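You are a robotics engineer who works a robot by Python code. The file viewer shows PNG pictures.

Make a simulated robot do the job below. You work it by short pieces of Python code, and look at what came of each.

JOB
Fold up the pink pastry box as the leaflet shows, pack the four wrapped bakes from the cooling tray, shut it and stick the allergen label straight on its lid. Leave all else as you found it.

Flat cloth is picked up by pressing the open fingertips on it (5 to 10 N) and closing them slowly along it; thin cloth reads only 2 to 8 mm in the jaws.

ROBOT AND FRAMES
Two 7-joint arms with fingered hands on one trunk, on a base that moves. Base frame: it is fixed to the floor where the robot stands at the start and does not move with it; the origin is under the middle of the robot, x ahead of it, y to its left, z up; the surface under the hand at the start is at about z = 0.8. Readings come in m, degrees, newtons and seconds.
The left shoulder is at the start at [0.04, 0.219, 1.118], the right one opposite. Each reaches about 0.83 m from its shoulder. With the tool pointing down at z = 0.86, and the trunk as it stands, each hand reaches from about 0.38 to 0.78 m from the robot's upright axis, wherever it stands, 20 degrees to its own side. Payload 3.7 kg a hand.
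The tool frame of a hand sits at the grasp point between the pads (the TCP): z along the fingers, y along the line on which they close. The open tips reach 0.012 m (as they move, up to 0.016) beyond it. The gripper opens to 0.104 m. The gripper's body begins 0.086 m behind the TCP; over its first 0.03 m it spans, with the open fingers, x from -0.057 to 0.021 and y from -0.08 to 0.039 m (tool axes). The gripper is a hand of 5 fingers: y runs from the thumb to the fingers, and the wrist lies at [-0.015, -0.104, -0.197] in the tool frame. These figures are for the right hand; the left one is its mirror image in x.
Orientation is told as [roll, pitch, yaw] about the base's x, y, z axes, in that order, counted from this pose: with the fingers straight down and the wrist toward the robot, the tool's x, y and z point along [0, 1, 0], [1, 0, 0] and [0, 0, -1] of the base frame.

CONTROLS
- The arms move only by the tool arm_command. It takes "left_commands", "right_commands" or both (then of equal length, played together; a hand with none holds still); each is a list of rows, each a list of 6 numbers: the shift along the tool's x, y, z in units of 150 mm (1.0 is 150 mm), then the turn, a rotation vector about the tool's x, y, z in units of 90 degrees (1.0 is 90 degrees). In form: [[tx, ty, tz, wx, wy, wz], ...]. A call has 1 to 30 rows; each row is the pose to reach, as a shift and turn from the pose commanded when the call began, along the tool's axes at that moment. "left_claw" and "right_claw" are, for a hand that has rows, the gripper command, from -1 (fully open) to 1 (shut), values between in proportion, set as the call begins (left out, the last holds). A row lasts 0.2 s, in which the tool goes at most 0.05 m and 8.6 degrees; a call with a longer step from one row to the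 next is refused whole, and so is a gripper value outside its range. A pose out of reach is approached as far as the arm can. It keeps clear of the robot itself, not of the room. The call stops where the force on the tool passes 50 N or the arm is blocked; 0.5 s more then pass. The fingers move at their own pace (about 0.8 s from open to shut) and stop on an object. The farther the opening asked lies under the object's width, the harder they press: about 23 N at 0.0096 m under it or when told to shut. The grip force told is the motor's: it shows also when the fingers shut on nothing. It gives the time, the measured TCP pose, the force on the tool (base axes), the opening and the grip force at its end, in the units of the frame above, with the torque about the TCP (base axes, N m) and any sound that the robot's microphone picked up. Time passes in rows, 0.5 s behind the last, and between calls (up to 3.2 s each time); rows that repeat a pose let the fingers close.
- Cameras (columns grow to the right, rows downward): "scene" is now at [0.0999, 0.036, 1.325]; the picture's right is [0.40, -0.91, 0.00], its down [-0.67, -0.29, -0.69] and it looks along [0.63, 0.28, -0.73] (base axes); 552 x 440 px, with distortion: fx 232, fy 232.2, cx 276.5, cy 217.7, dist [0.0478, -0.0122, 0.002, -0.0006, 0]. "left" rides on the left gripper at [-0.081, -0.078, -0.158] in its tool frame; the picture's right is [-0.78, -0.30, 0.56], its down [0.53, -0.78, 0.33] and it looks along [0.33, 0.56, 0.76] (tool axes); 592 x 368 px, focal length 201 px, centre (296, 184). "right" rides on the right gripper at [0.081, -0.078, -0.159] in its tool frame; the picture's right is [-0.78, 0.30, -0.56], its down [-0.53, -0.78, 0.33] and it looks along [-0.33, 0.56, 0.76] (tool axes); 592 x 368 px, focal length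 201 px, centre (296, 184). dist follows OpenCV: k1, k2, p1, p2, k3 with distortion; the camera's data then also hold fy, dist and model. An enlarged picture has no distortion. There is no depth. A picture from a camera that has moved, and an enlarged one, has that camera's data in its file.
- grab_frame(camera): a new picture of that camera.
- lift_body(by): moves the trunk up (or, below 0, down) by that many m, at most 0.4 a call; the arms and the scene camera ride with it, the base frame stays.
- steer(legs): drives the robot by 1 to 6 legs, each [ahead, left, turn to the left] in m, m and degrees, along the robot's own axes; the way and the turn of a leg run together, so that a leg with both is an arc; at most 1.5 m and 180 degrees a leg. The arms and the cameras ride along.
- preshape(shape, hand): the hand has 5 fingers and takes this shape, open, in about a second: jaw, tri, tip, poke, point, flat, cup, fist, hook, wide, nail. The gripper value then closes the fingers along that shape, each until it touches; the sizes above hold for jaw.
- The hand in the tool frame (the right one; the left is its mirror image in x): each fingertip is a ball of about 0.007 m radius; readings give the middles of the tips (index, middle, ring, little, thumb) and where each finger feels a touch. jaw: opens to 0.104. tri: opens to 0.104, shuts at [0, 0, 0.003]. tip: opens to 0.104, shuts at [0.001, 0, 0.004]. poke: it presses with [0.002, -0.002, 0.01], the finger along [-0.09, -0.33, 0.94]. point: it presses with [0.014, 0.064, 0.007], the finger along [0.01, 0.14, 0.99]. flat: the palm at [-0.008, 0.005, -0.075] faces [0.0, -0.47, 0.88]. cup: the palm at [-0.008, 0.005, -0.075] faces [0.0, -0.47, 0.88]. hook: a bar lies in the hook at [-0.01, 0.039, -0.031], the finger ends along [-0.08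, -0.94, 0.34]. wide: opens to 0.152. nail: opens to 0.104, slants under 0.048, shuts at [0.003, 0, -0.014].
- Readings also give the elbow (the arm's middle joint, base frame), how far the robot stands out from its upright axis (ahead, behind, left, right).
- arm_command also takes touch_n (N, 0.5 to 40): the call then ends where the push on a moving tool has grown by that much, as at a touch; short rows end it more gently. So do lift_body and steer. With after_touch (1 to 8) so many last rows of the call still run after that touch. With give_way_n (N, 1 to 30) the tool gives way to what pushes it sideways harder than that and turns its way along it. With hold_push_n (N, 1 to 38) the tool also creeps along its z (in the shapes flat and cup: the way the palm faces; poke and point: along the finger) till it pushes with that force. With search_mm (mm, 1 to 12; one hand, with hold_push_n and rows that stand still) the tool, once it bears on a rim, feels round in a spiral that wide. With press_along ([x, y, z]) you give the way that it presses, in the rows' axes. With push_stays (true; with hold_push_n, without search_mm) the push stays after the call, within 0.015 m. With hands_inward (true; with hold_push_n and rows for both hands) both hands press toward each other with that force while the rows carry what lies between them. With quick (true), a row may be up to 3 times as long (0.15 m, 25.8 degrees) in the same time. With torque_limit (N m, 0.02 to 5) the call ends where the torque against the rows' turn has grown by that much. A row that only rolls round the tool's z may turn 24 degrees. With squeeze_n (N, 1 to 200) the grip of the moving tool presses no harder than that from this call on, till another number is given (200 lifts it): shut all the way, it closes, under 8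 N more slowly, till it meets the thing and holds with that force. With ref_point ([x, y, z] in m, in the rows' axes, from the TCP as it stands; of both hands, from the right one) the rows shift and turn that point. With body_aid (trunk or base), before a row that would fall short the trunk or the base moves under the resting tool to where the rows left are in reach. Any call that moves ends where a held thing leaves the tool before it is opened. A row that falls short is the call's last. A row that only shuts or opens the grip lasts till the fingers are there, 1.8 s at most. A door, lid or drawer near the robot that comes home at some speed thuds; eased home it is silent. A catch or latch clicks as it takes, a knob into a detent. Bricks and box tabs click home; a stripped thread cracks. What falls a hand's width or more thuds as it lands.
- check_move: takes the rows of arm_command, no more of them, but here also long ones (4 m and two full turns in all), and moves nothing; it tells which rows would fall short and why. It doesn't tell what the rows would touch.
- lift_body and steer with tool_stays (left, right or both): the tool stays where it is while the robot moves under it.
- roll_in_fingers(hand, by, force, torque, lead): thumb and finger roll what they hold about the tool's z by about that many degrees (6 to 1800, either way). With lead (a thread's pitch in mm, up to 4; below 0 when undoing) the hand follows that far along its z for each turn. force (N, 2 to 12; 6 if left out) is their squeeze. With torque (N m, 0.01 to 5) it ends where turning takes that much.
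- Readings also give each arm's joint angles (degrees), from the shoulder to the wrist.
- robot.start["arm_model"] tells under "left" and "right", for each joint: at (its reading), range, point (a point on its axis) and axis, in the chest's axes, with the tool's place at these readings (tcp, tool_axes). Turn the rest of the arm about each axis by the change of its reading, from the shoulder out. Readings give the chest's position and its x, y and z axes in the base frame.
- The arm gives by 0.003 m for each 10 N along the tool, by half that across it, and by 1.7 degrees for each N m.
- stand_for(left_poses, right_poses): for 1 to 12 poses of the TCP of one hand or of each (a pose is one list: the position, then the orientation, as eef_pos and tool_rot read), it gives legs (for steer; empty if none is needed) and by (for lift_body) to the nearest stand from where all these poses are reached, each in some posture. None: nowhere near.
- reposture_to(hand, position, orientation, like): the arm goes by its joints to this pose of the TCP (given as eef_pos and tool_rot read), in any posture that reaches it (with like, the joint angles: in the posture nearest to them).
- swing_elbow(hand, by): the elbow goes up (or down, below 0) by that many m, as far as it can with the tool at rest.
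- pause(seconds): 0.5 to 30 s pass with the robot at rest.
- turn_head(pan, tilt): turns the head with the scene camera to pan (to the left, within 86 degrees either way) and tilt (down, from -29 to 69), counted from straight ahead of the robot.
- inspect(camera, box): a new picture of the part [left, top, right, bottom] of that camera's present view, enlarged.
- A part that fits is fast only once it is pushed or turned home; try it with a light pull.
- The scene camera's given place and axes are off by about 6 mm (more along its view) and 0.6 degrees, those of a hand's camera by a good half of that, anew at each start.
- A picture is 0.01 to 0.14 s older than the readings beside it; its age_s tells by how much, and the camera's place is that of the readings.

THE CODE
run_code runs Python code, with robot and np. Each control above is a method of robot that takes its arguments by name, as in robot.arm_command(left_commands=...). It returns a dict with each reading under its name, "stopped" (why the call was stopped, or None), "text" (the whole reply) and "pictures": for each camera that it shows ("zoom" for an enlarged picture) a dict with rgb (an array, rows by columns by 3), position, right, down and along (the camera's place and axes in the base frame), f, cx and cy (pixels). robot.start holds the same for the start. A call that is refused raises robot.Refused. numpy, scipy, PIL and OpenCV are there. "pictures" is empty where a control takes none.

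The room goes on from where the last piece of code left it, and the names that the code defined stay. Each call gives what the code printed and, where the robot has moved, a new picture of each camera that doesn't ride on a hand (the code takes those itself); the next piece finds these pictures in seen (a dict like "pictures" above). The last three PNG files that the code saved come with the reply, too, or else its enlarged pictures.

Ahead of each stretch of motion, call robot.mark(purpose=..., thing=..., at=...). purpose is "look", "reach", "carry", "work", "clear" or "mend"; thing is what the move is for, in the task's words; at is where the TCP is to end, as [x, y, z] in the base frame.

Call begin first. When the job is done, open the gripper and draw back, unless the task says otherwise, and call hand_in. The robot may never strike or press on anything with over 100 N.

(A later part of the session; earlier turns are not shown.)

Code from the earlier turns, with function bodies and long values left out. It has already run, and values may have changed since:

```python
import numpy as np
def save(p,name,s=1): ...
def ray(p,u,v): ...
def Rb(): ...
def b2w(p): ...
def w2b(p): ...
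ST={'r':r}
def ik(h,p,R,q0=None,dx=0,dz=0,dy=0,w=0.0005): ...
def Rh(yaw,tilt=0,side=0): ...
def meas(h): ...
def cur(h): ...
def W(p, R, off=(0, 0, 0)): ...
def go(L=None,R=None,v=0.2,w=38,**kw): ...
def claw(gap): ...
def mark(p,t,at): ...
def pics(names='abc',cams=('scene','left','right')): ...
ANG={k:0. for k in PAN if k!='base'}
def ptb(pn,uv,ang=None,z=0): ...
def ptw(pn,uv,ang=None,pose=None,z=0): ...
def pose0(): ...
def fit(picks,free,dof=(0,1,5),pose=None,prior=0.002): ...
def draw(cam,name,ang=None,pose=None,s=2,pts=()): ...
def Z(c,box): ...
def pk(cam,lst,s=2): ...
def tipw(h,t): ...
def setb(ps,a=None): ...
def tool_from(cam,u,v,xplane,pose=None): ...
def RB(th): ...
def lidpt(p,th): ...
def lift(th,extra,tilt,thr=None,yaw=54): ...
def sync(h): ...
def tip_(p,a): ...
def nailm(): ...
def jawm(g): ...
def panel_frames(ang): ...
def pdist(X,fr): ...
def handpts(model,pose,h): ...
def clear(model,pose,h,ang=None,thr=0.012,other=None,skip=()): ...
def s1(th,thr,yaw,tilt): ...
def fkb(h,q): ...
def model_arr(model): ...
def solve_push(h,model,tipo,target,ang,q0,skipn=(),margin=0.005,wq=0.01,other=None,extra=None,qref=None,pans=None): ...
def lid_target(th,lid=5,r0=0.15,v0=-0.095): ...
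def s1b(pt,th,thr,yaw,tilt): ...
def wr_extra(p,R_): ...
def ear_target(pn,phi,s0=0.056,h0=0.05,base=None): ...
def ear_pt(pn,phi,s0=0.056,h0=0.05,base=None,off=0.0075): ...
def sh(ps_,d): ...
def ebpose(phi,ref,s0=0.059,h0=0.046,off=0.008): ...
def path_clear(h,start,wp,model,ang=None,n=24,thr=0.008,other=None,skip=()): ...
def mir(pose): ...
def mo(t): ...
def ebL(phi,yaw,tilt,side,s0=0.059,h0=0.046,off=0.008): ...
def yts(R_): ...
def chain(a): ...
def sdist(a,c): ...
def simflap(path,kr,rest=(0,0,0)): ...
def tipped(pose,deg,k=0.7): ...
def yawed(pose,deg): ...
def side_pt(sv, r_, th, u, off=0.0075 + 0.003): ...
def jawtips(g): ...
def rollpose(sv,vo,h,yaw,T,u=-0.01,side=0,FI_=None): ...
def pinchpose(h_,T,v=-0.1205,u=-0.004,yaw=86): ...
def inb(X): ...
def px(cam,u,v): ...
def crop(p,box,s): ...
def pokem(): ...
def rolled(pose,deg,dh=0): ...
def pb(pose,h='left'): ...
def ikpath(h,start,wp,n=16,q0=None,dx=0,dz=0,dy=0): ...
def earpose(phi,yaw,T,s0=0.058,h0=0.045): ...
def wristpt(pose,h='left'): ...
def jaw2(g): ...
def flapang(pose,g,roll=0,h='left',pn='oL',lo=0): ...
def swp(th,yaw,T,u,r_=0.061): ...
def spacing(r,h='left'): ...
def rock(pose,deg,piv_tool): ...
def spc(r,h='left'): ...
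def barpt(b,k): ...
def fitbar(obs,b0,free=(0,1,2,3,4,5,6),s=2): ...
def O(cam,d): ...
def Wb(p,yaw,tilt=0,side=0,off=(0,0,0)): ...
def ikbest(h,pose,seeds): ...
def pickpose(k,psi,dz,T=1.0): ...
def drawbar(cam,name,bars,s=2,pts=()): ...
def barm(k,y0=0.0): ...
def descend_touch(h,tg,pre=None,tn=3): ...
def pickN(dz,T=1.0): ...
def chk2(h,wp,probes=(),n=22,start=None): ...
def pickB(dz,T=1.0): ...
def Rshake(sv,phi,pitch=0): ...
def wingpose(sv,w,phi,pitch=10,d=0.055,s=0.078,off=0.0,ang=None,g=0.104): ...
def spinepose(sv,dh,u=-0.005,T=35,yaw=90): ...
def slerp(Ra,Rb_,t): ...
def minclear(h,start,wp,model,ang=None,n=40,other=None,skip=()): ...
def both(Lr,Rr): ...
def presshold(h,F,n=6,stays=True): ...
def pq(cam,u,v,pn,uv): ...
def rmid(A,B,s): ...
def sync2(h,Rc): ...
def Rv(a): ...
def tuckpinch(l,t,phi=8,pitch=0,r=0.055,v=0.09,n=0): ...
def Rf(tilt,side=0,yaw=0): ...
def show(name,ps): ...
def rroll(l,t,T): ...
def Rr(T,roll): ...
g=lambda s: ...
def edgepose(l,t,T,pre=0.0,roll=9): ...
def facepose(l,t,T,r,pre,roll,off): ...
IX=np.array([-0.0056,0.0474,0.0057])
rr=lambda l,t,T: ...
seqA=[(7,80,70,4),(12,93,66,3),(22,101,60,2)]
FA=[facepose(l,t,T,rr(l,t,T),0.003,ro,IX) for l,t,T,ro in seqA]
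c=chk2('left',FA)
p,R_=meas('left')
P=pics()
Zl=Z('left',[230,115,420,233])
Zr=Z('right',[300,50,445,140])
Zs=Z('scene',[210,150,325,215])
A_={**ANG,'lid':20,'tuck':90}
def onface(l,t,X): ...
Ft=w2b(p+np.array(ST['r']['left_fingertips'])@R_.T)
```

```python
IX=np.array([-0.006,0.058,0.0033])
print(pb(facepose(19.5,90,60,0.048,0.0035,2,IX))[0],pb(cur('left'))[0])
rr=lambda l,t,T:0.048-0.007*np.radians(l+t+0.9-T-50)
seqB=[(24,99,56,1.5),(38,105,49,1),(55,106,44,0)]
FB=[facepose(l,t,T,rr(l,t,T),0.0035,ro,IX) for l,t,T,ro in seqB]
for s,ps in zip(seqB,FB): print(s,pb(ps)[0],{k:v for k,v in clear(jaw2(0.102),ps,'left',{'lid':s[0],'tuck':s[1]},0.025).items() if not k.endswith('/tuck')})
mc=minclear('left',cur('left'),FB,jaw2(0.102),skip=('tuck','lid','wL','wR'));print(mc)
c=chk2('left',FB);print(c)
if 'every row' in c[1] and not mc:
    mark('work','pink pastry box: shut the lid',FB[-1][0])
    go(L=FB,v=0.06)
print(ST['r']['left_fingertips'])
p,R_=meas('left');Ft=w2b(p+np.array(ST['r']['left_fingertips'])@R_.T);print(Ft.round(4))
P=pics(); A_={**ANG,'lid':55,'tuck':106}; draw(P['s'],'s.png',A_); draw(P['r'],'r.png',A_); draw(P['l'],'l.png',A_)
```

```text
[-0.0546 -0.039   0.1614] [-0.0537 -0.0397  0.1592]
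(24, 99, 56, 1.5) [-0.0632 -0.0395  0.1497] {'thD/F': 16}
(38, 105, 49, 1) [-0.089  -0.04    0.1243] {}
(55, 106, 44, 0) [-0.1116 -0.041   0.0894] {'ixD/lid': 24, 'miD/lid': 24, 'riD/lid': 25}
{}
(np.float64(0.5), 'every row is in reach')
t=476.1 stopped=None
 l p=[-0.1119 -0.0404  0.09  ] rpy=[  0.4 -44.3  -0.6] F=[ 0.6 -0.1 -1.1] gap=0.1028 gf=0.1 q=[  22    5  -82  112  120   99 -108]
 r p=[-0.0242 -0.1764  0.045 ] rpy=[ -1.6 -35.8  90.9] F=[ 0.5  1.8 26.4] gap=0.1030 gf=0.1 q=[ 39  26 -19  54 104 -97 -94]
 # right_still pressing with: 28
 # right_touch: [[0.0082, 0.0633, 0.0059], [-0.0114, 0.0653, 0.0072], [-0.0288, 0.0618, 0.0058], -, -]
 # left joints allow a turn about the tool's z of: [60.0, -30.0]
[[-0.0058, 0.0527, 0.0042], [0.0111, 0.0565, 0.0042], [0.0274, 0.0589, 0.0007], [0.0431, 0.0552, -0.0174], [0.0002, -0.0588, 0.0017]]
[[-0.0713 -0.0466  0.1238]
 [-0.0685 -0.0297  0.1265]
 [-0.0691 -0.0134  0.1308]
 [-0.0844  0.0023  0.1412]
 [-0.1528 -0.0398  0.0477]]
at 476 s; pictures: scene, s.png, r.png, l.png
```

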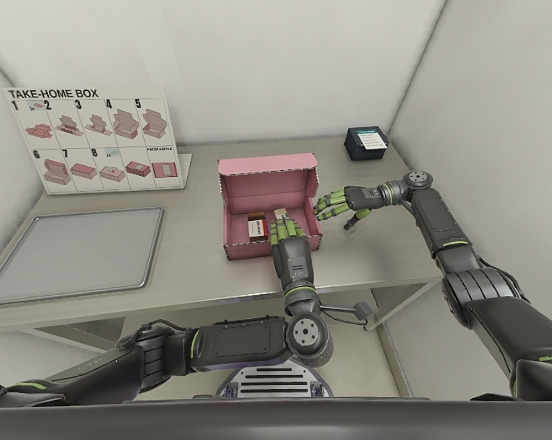

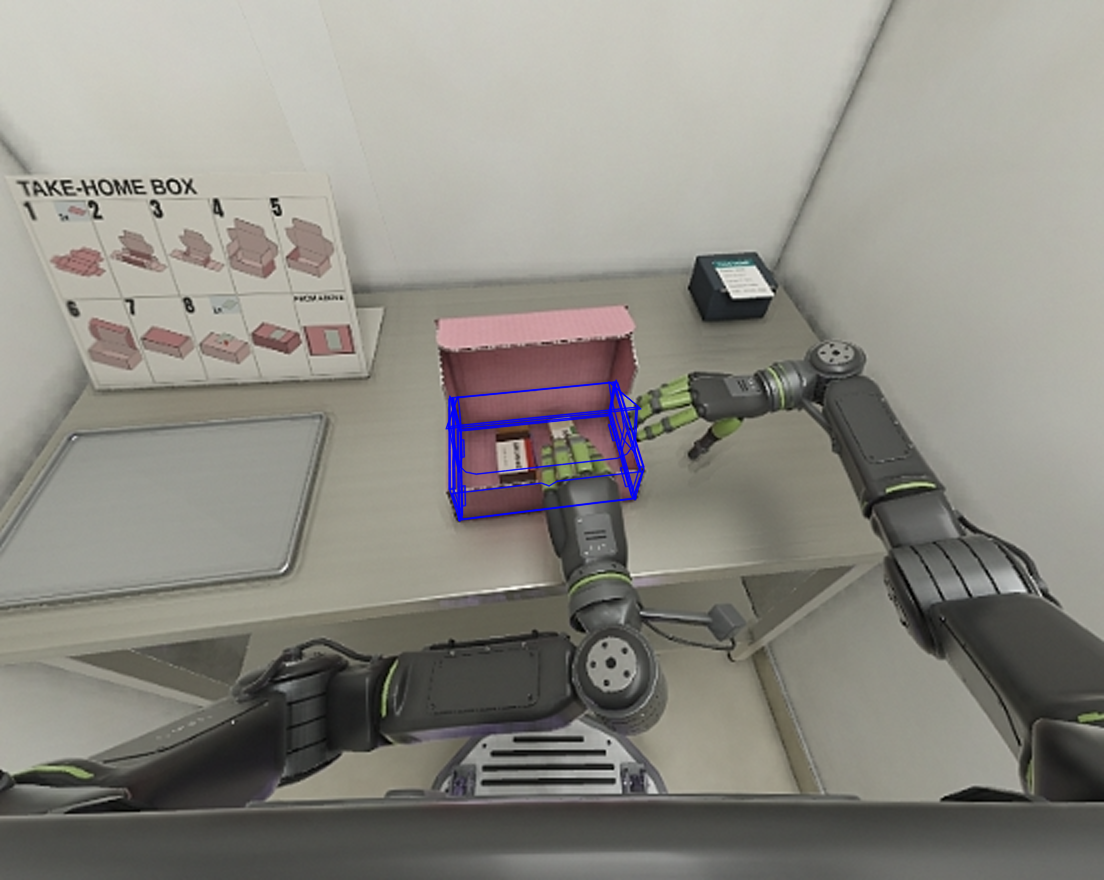

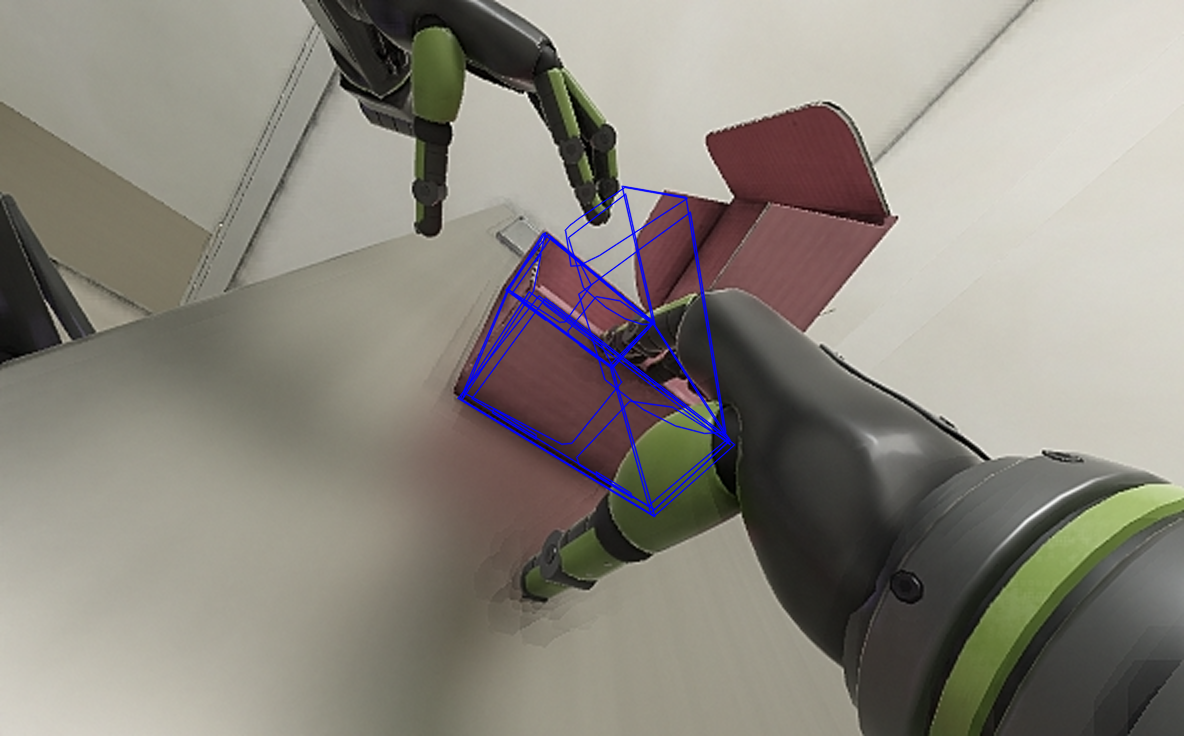

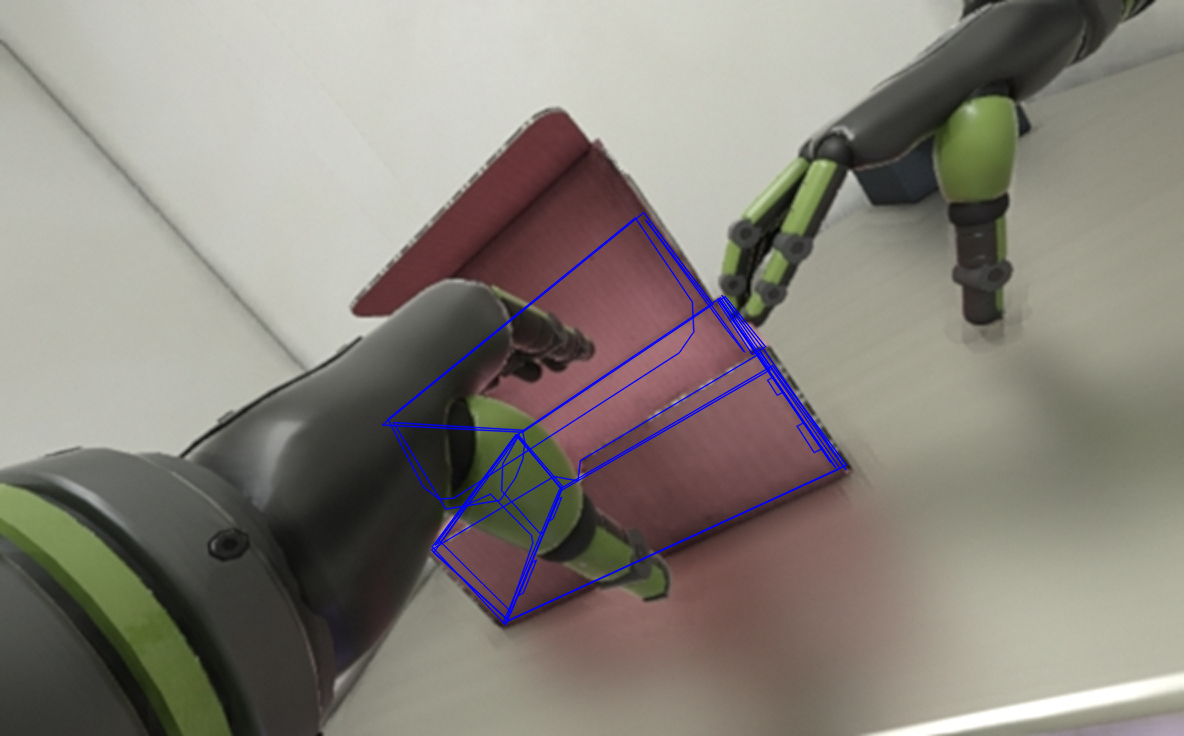

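```python
Zl=Z('left',[325,110,405,190]); Za=Z('scene',[290,165,330,215]); Zb=Z('scene',[208,172,248,222])
save(Zl,'a.png',2); save(Za,'b.png',2); save(Zb,'c.png',2)
```

```text
at 476 s; pictures: a.png, b.png, c.png
```

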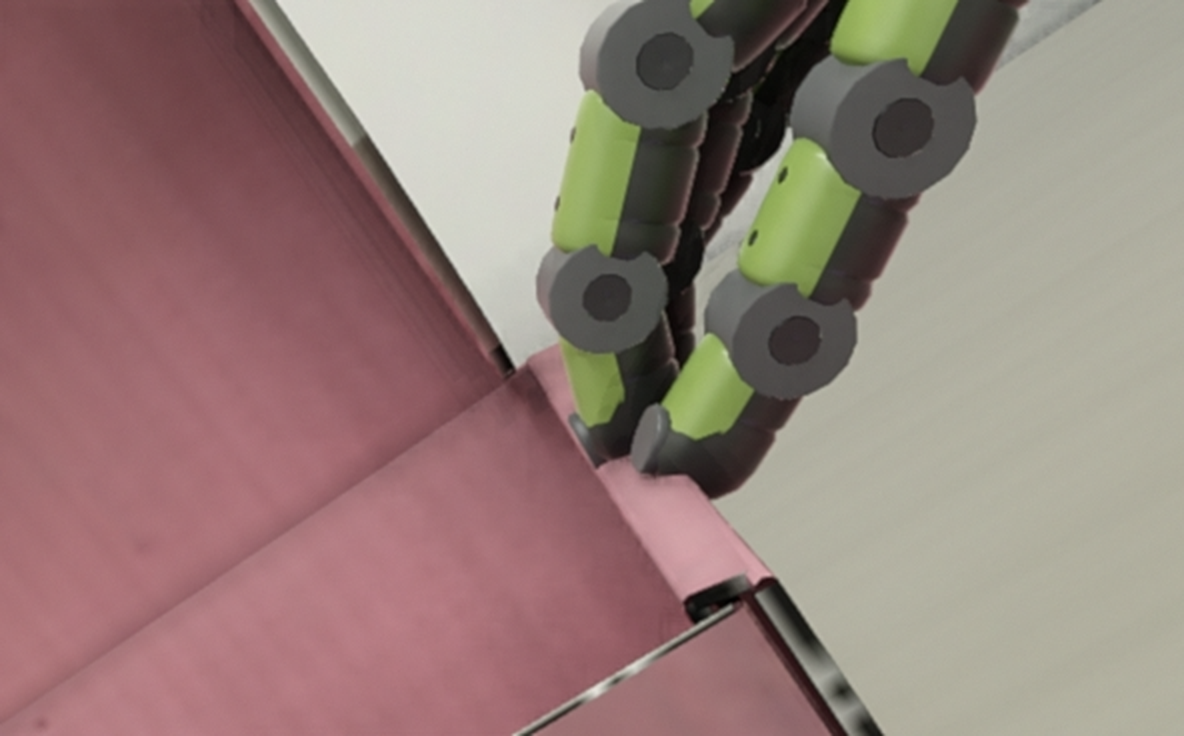

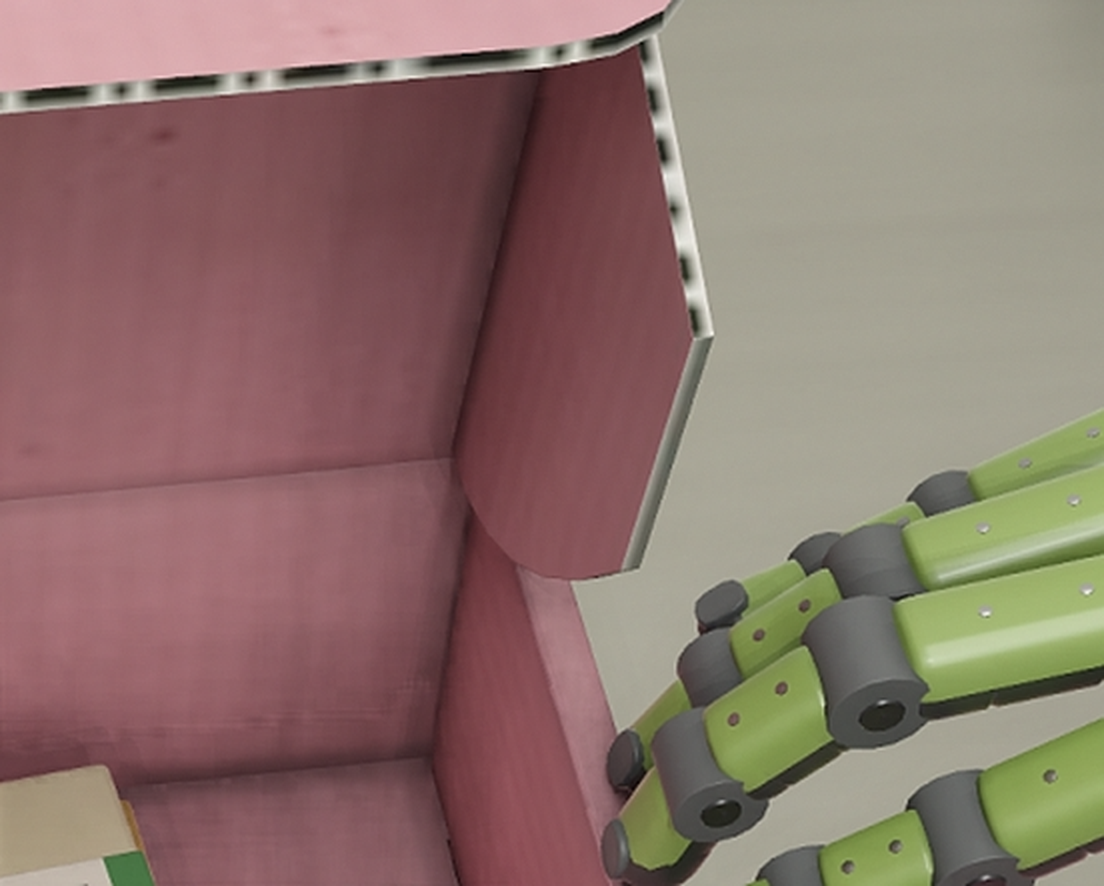

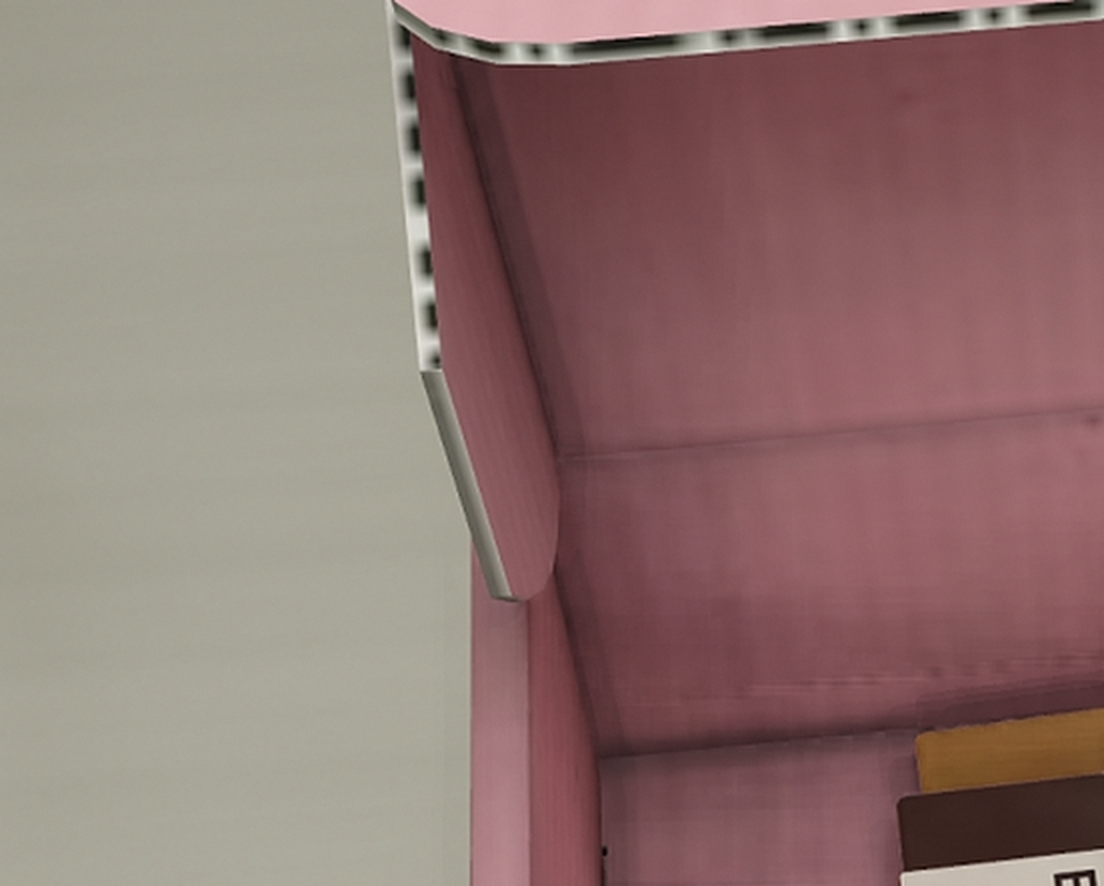

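```python
def vat(cam,u,v,hh=None,uu=None):
    o,d=ray(*px(cam,u,v));o=w2b(o);d=d@Rb()
    t=(hh-o[2])/d[2] if hh is not None else (uu-o[0])/d[0]
    return (o+t*d).round(4)
pk_=[pq(Zb,441,370,'wL',(0.283,0.181)),pq(Zb,512,598,'wL',(0.226,0.181)),pq(Za,692,338,'wR',(0.283,-0.181)),pq(Za,623,570,'wR',(0.226,-0.181)),pq(Zb,557,460,'wL',(0.157,0.1125)),pq(Za,454,458,'wR',(0.157,-0.1125)),pq(P['l'],598,140,'lid',(0.3135,-0.1125))]
ANG.update(lid=10,tuck=63)
ps,a=fit(pk_,['lid','wL','wR'],dof=(0,1))
print(w2b(ps[:3]))
print('L hinge',vat(Zb,557,460,hh=0.078),'L wall inner top',vat(Zb,528,620,hh=0.0795),vat(Zb,530,880,hh=0.0795),'outer',vat(Zb,471,620,hh=0.0795),'L floor edge',vat(Zb,600,760,hh=0))
print('R hinge',vat(Za,454,458,hh=0.078),'R wall inner top',vat(Za,516,572,hh=0.0795),vat(Za,595,850,hh=0.0795),'outer',vat(Za,571,585,hh=0.0795),'R floor edge',vat(Za,433,758,hh=0))
for cam,pts,sv in [(Zb,[(441,370),(512,598)],1),(Za,[(692,338),(623,570)],-1)]:
    for (u,v),s in zip(pts,(0.283,0.226)):
        X=ptb('wL' if sv>0 else 'wR',(s,sv*0.181),a);print(sv,X.round(4),vat(cam,u,v,hh=X[2]))
Zc=Z('right',[300,80,400,165]);draw(Zc,'a.png',a,ps); draw(Zb,'b.png',a,ps); draw(Za,'c.png',a,ps)
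```

```text
pose [ 0.4943  0.3397  0.8035  0.      0.     14.6668] {'lid': 9.0, 'wL': 90.8, 'wR': 87.7} res mm [0.2 0.4 0.7 0.4 0.6 1.2 2.2]
[-0.0008 -0.0001  0.    ]
L hinge [0.0758 0.1113 0.078 ] L wall inner top [0.0409 0.116  0.0795] [-0.0104  0.1162  0.0795] outer [0.042  0.1248 0.0795] L floor edge [0.0763 0.1159 0.    ]
R hinge [ 0.0746 -0.1115  0.078 ] R wall inner top [ 0.0467 -0.1156  0.0795] [-0.0117 -0.1148  0.0795] outer [ 0.0427 -0.1238  0.0795] R floor edge [ 0.0747 -0.1158  0.    ]
1 [-0.0111  0.11    0.189 ] [-0.0116  0.1099  0.189 ]
1 [-0.0014  0.11    0.1328] [-0.0016  0.11    0.1328]
-1 [-0.0111 -0.1138  0.189 ] [-0.0127 -0.1133  0.189 ]
-1 [-0.0014 -0.1138  0.1328] [-0.0025 -0.1141  0.1328]
at 476 s; pictures: a.png, b.png, c.png
```

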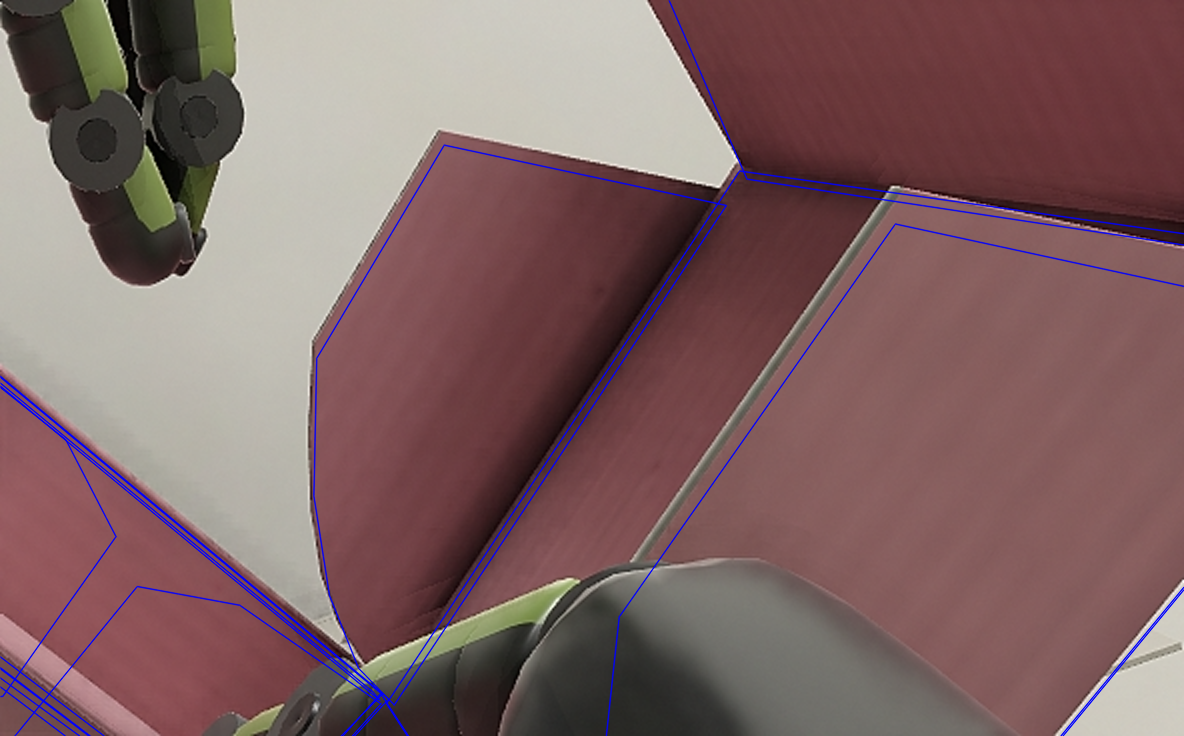

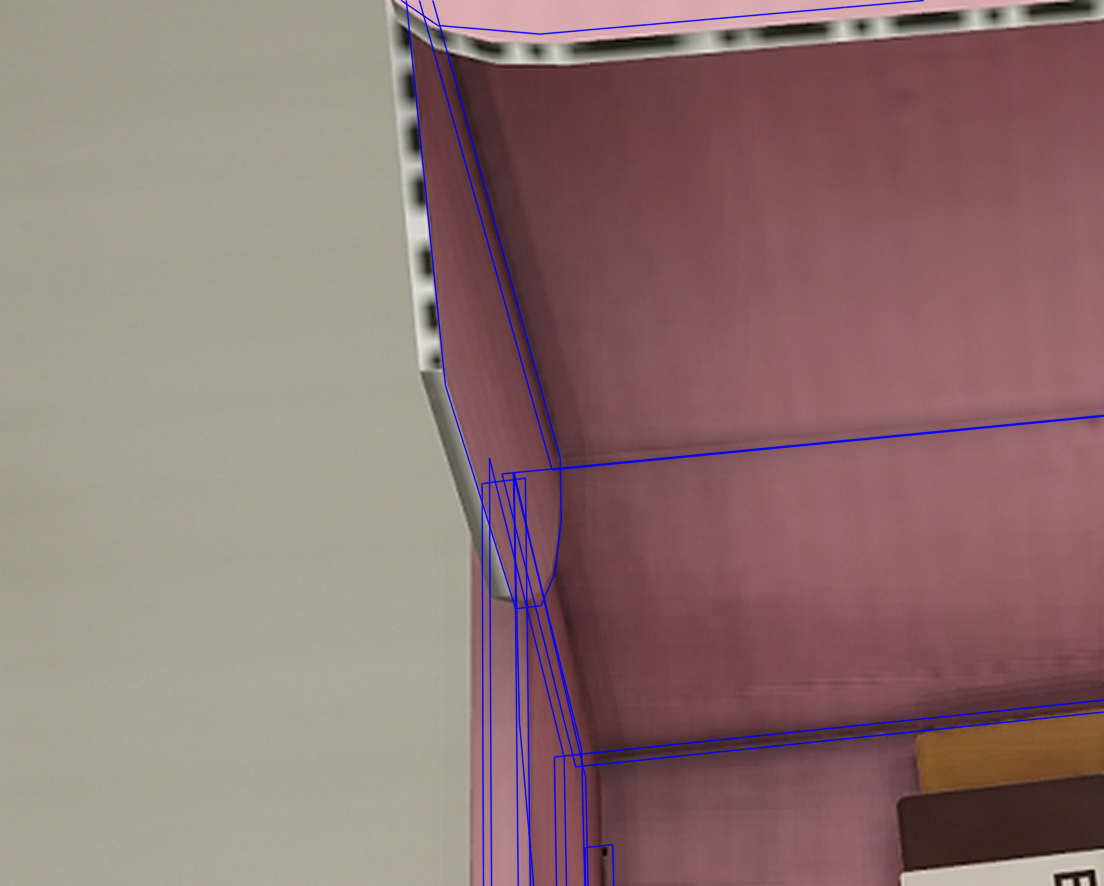

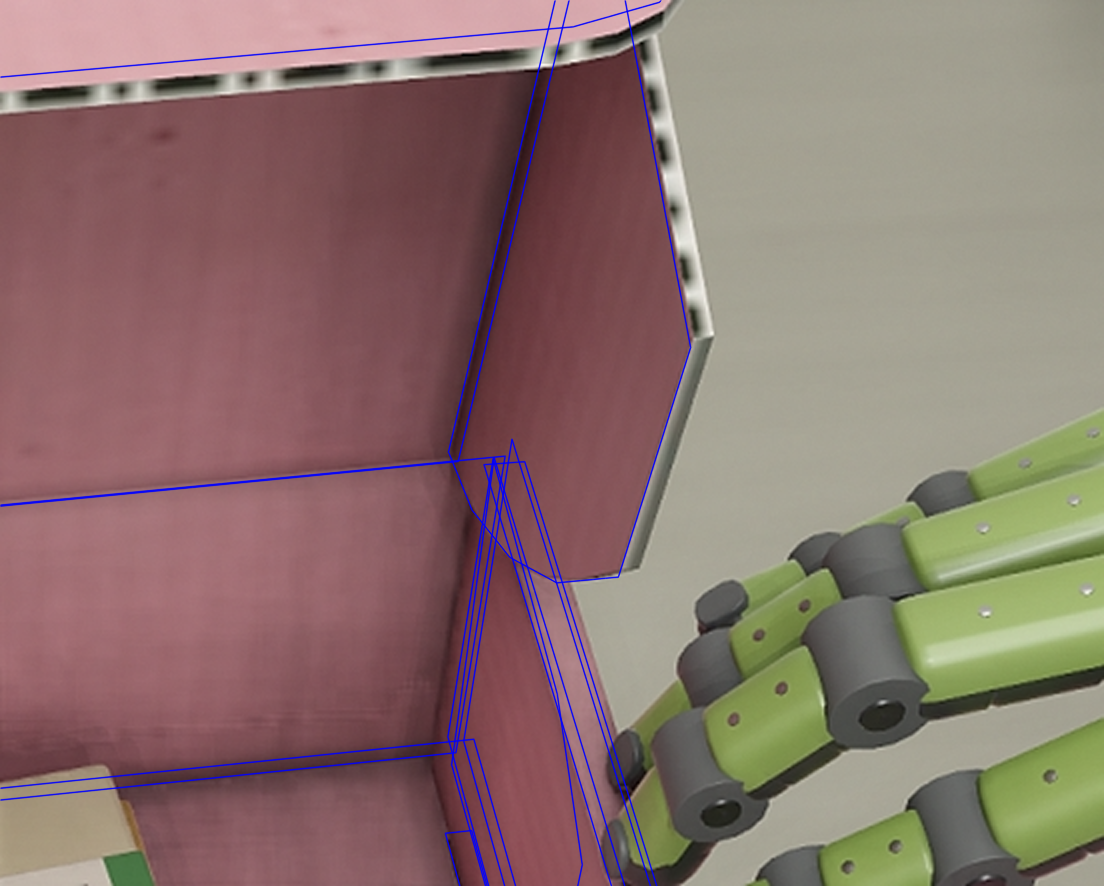

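```python
setb(ps,a);ANG.update(tuck=66.0)
Zs=Z('scene',[210,140,325,200]);draw(Zs,'a.png');draw(P['l'],'b.png');draw(P['r'],'c.png')
GP=0.044;TH=np.array([0,-(GP/2+0.007),0.003]);FM=np.array([0.003,GP/2+0.007,0.004])
def thumbpose(l,t,T,r,pre=0.0035,side=0,v=-0.045):
    return W(ptb('tuck',(0.312+r,v),{**ANG,'lid':l,'tuck':t},z=-0.003-0.007+pre),Rh(0,T,side),TH)
def onlid(l,X):
    a={**ANG,'lid':l};o=ptb('lid',(0.3135,X[1]),a,z=-0.003);d=ptb('lid',(-0.6865,X[1]),a,z=-0.003)-o;n=ptb('lid',(0.3135,X[1]),a,z=-1.003)-o
    return round(float((X-o)@d),4),round(float((X-o)@n),4)
rt=lambda l,t,T:0.053-0.007*np.radians(l+t-T-(75-44))
seqT=[(9,66,44),(16,78,40),(30,84,32),(42,86,26),(52,90,24),(56,104,24),(65,105,26),(72,103,28)]
q=ST['r']['left_joint angles'];TP=[]
for l,t,T in seqT:
    ps_=thumbpose(l,t,T,rt(l,t,T));TP.append(ps_);q,e,ed,J=ik('left',*ps_,q0=q)
    print((l,t,T),'r=%.4f'%rt(l,t,T),pb(ps_)[0],q.round().astype(int),round(e,4),'finger on lid',onlid(l,w2b(ps_[0]+ps_[1]@FM)),clear(jaw2(GP),ps_,'left',{'lid':l,'tuck':t},0.01))
T0=thumbpose(9,66,44,0.053,-0.008)
wpa=[(b2w([-0.10,-0.042,0.20]),Rb()@Rh(0,46)),(b2w([-0.055,-0.044,0.285]),Rb()@Rh(0,46)),(T0[0]+Rb()@np.array([-0.012,0,0.014]),T0[1]),T0]
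print(minclear('left',cur('left'),wpa,jaw2(GP)),minclear('left',cur('left'),wpa[:1],jaw2(0.104)))
print(chk2('left',wpa,n=16,probes=TP))
```

```text
(9, 66, 44) r=0.0530 [ 0.0199 -0.045   0.2693] [  46   -2  -58  112  145   98 -128] 0.0 finger on lid (-0.0563, 0.0007) {'thD/tuck': -5, 'thP/tuck': -2}
(16, 78, 40) r=0.0502 [ 0.0027 -0.045   0.2465] [  43   -3  -59  113  146  101 -128] 0.0 finger on lid (-0.0357, 0.0042) {'thD/tuck': -5, 'thP/tuck': 6}
(30, 84, 32) r=0.0468 [-0.0232 -0.045   0.2123] [  39   -4  -58  115  148  106 -129] 0.0 finger on lid (-0.0085, 0.0105) {'ixD/lid': 6, 'miD/lid': 6, 'riD/lid': 9, 'ixD/tuck': 6, 'miD/tuck': 6, 'riD/tuck': 9, 'thD/tuck': -4}
(42, 86, 26) r=0.0443 [-0.0405 -0.045   0.1816] [  36   -4  -58  115  150  107 -129] 0.0 finger on lid (0.0112, 0.0098) {'ixD/lid': 2, 'miD/lid': 2, 'riD/lid': 3, 'liD/lid': 9, 'ixD/tuck': 5, 'miD/tuck': 5, 'riD/tuck': 4, 'liD/tuck': 9, 'thD/tuck': -5}
(52, 90, 24) r=0.0424 [-0.05   -0.045   0.1539] [  33   -3  -60  114  150  106 -126] 0.0 finger on lid (0.0254, 0.0064) {'ixD/lid': -2, 'miD/lid': -2, 'riD/lid': 0, 'liD/lid': 7, 'liD/tuck': 9, 'thD/tuck': -4}
(56, 104, 24) r=0.0402 [-0.0446 -0.045   0.1395] [  32   -2  -60  113  150  104 -125] 0.0 finger on lid (0.0387, 0.0065) {'ixD/lid': -2, 'miD/lid': -2, 'riD/lid': 1, 'liD/lid': 8, 'thD/tuck': -5}
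(65, 105, 26) r=0.0392 [-0.05   -0.045   0.1174] [  30    0  -63  112  147  101 -121] 0.0 finger on lid (0.0448, 0.0032) {'ixD/lid': -5, 'miD/lid': -5, 'riD/lid': -2, 'liD/lid': 7, 'thD/tuck': -5}
(72, 103, 28) r=0.0388 [-0.0539 -0.045   0.1001] [  28    1  -65  111  144   98 -118] 0.0 finger on lid (0.047, -0.0) {'thD/F': 1, 'ixD/lid': -8, 'miD/lid': -8, 'riD/lid': -5, 'liD/lid': 5, 'thD/tuck': -4}
{'thD/tuck': (7, np.float64(1.0)), 'thP/tuck': (9, np.float64(1.0))} {}
(np.float64(1.5), 'every row is in reach')
at 476 s; pictures: scene, a.png, b.png, c.png
```

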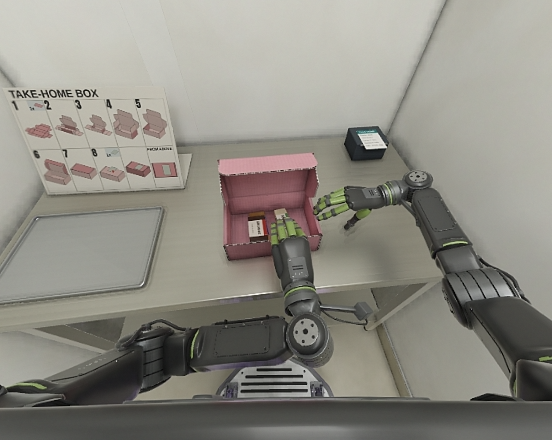

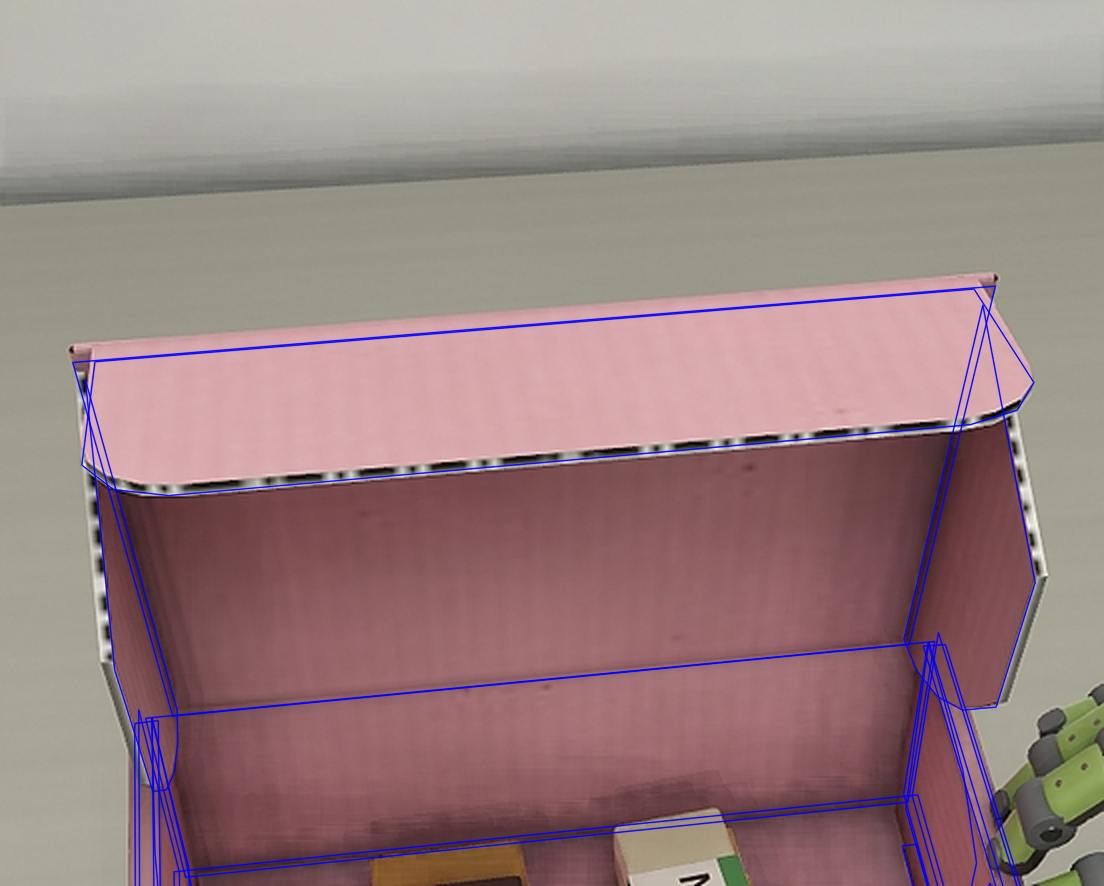

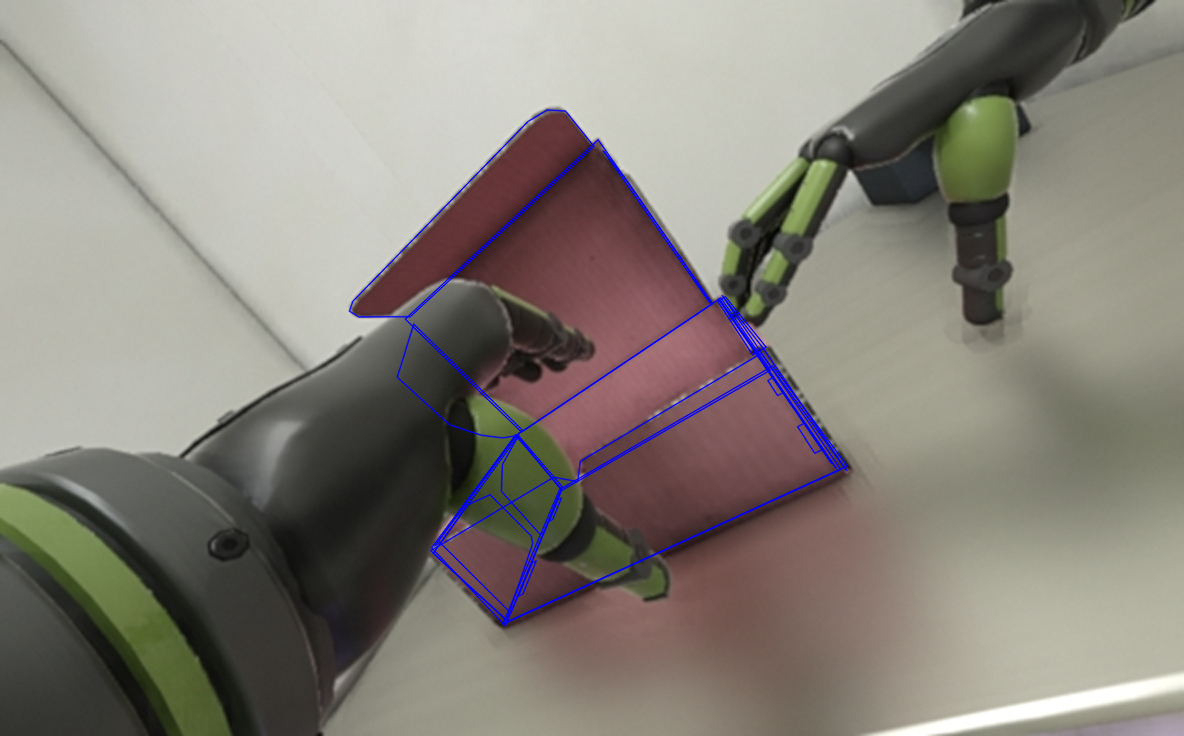

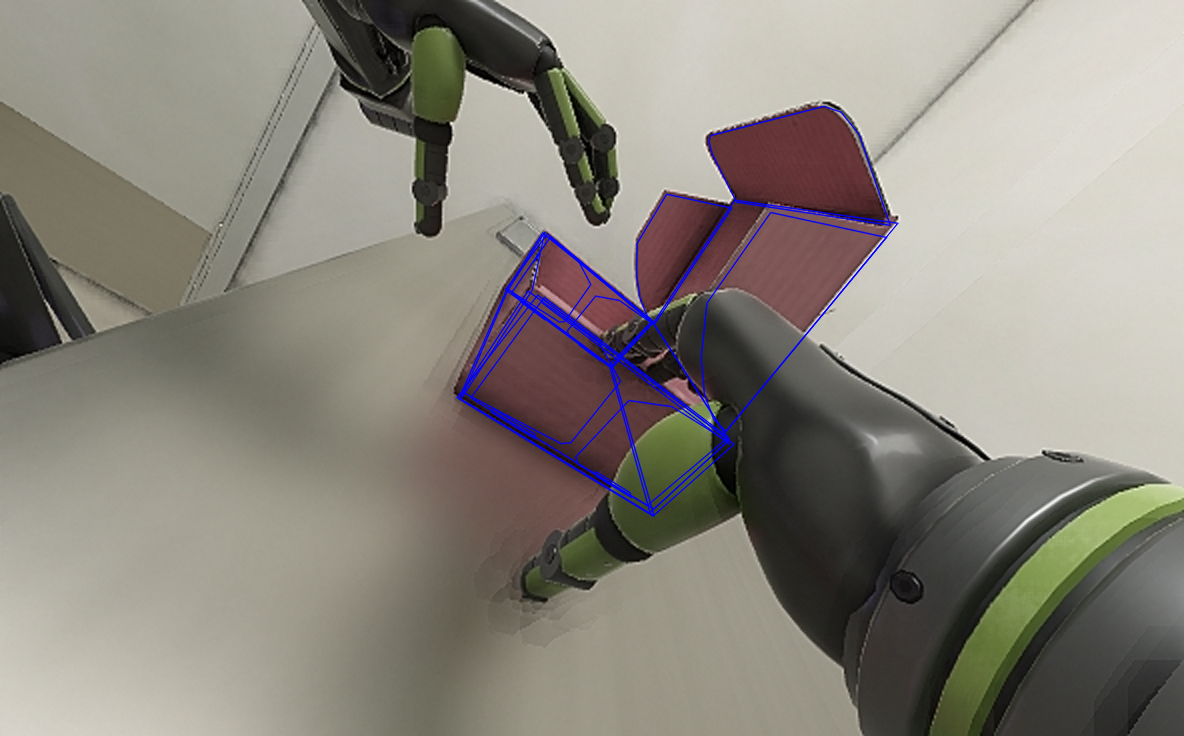

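```python
SD=-6
rt=lambda l,t,T:0.052-0.007*np.radians(l+t-T-(75-37))
seqT=[(9,66,37),(16,78,30),(30,84,21),(42,86,21),(52,90,25),(56,104,26),(65,105,33),(71,103,38)]
q=ST['r']['left_joint angles'];TP=[]
for l,t,T in seqT:
    ps_=thumbpose(l,t,T,rt(l,t,T),side=SD);TP.append(ps_);q,e,ed,J=ik('left',*ps_,q0=q)
    print((l,t,T),'r=%.4f'%rt(l,t,T),pb(ps_)[0],q.round().astype(int),round(e,4),'finger on lid',onlid(l,w2b(ps_[0]+ps_[1]@FM)),clear(jaw2(GP),ps_,'left',{'lid':l,'tuck':t},0.004))
T0=thumbpose(9,66,37,0.052,-0.006,side=SD)
wpa=[(b2w([-0.10,-0.042,0.20]),Rb()@Rh(0,43,-2)),(b2w([-0.055,-0.044,0.283]),Rb()@Rh(0,41,-4)),(T0[0]+Rb()@np.array([-0.012,0,0.014]),T0[1]),T0]
mc=minclear('left',cur('left'),wpa,jaw2(GP));print(mc)
c=chk2('left',wpa,n=16,probes=TP);print(c)
if 'every row' in c[1] and min(v[0] for v in mc.values())>=3:
    mark('mend','pink pastry box: lid and tuck flap',T0[0])
    go(L=wpa,v=0.16,lc=claw(GP))
    print(ST['r']['left_fingertips'])
    p,R_=meas('left');Ft=w2b(p+np.array(ST['r']['left_fingertips'])@R_.T);print(Ft.round(4),onface(9,66,Ft[4]))
P=pics(); draw(P['s'],'s.png'); draw(P['r'],'r.png'); draw(P['l'],'l.png')
```

```text
(9, 66, 37) r=0.0520 [ 0.0235 -0.0447  0.2666] [  46   -1  -52  113  156   98 -128] 0.0 finger on lid (-0.0495, 0.0052) {'thD/tuck': -4, 'thP/tuck': 0}
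(16, 78, 30) r=0.0488 [ 0.0074 -0.0447  0.2428] [  44   -3  -51  114  159  102 -129] 0.0 finger on lid (-0.0255, 0.0086) {'thD/tuck': -5}
(30, 84, 21) r=0.0453 [-0.0189 -0.0447  0.2082] [  40   -4  -50  115  162  107 -129] 0.0 finger on lid (0.003, 0.0109) {'ixD/lid': 3, 'miD/lid': 3, 'riD/lid': 3, 'ixD/tuck': 3, 'miD/tuck': 3, 'riD/tuck': 3, 'thD/tuck': -4}
(42, 86, 21) r=0.0436 [-0.0387 -0.0447  0.1798] [  36   -3  -54  117  159  106 -127] 0.0 finger on lid (0.0163, 0.0087) {'ixD/lid': 1, 'miD/lid': 0, 'riD/lid': 1, 'thD/tuck': -4}
(52, 90, 25) r=0.0423 [-0.0503 -0.0447  0.1543] [  32    0  -59  118  153  102 -122] 0.0 finger on lid (0.0248, 0.0068) {'ixD/lid': -1, 'miD/lid': -2, 'riD/lid': -1, 'thD/tuck': -4}
(56, 104, 26) r=0.0403 [-0.0451 -0.0447  0.1402] [  31    2  -60  117  152   99 -120] 0.0 finger on lid (0.0373, 0.0073) {'ixD/lid': 0, 'miD/lid': -1, 'riD/lid': 0, 'thD/tuck': -4}
(65, 105, 33) r=0.0399 [-0.0522 -0.0447  0.1196] [  28    5  -67  116  143   94 -114] 0.0 finger on lid (0.0396, 0.0067) {'ixD/lid': -1, 'miD/lid': -2, 'riD/lid': -1, 'thD/tuck': -4}
(71, 103, 38) r=0.0400 [-0.057  -0.0447  0.1055] [  26    7  -71  114  136   91 -109] 0.0 finger on lid (0.039, 0.0058) {'thD/F': 2, 'ixD/lid': -2, 'miD/lid': -3, 'riD/lid': -1, 'thD/tuck': -4}
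{'thD/tuck': (5, np.float64(1.0)), 'thP/tuck': (9, np.float64(1.0))}
(np.float64(1.5), 'every row is in reach')
t=478.6 stopped=None
 l p=[ 0.0238 -0.0433  0.2739] rpy=[ -5.5 -37.   -0.6] F=[ 0.1 -0.8  0.3] gap=0.0441 gf=0.1 q=[  49    0  -54  114  158  100 -127]
 r p=[-0.0223 -0.1764  0.0439] rpy=[ -2.  -36.   91.4] F=[-1.7  1.7 27.4] gap=0.0991 gf=0.0 q=[ 39  26 -19  54 104 -97 -95]
 # right_still pressing with: 28
 # right_touch: [[0.0059, 0.0641, 0.0052], [-0.0116, 0.0672, 0.0075], [-0.0295, 0.0643, 0.0056], -, -]
 # left joints allow a turn about the tool's z of: [20.0, -40.0]
[[-0.0065, 0.0288, 0.0038], [0.0108, 0.0289, 0.0036], [0.0278, 0.0303, 0.0001], [0.0417, 0.0318, -0.012], [-0.0003, -0.0297, 0.0035]]
[[ 0.0487 -0.0504  0.2887]
 [ 0.0498 -0.0331  0.2876]
 [ 0.05   -0.0159  0.2899]
 [ 0.0449 -0.0008  0.2994]
 [ 0.0022 -0.0437  0.2533]] (np.float64(0.0535), np.float64(0.0098))
at 479 s; pictures: scene, s.png, r.png, l.png
```

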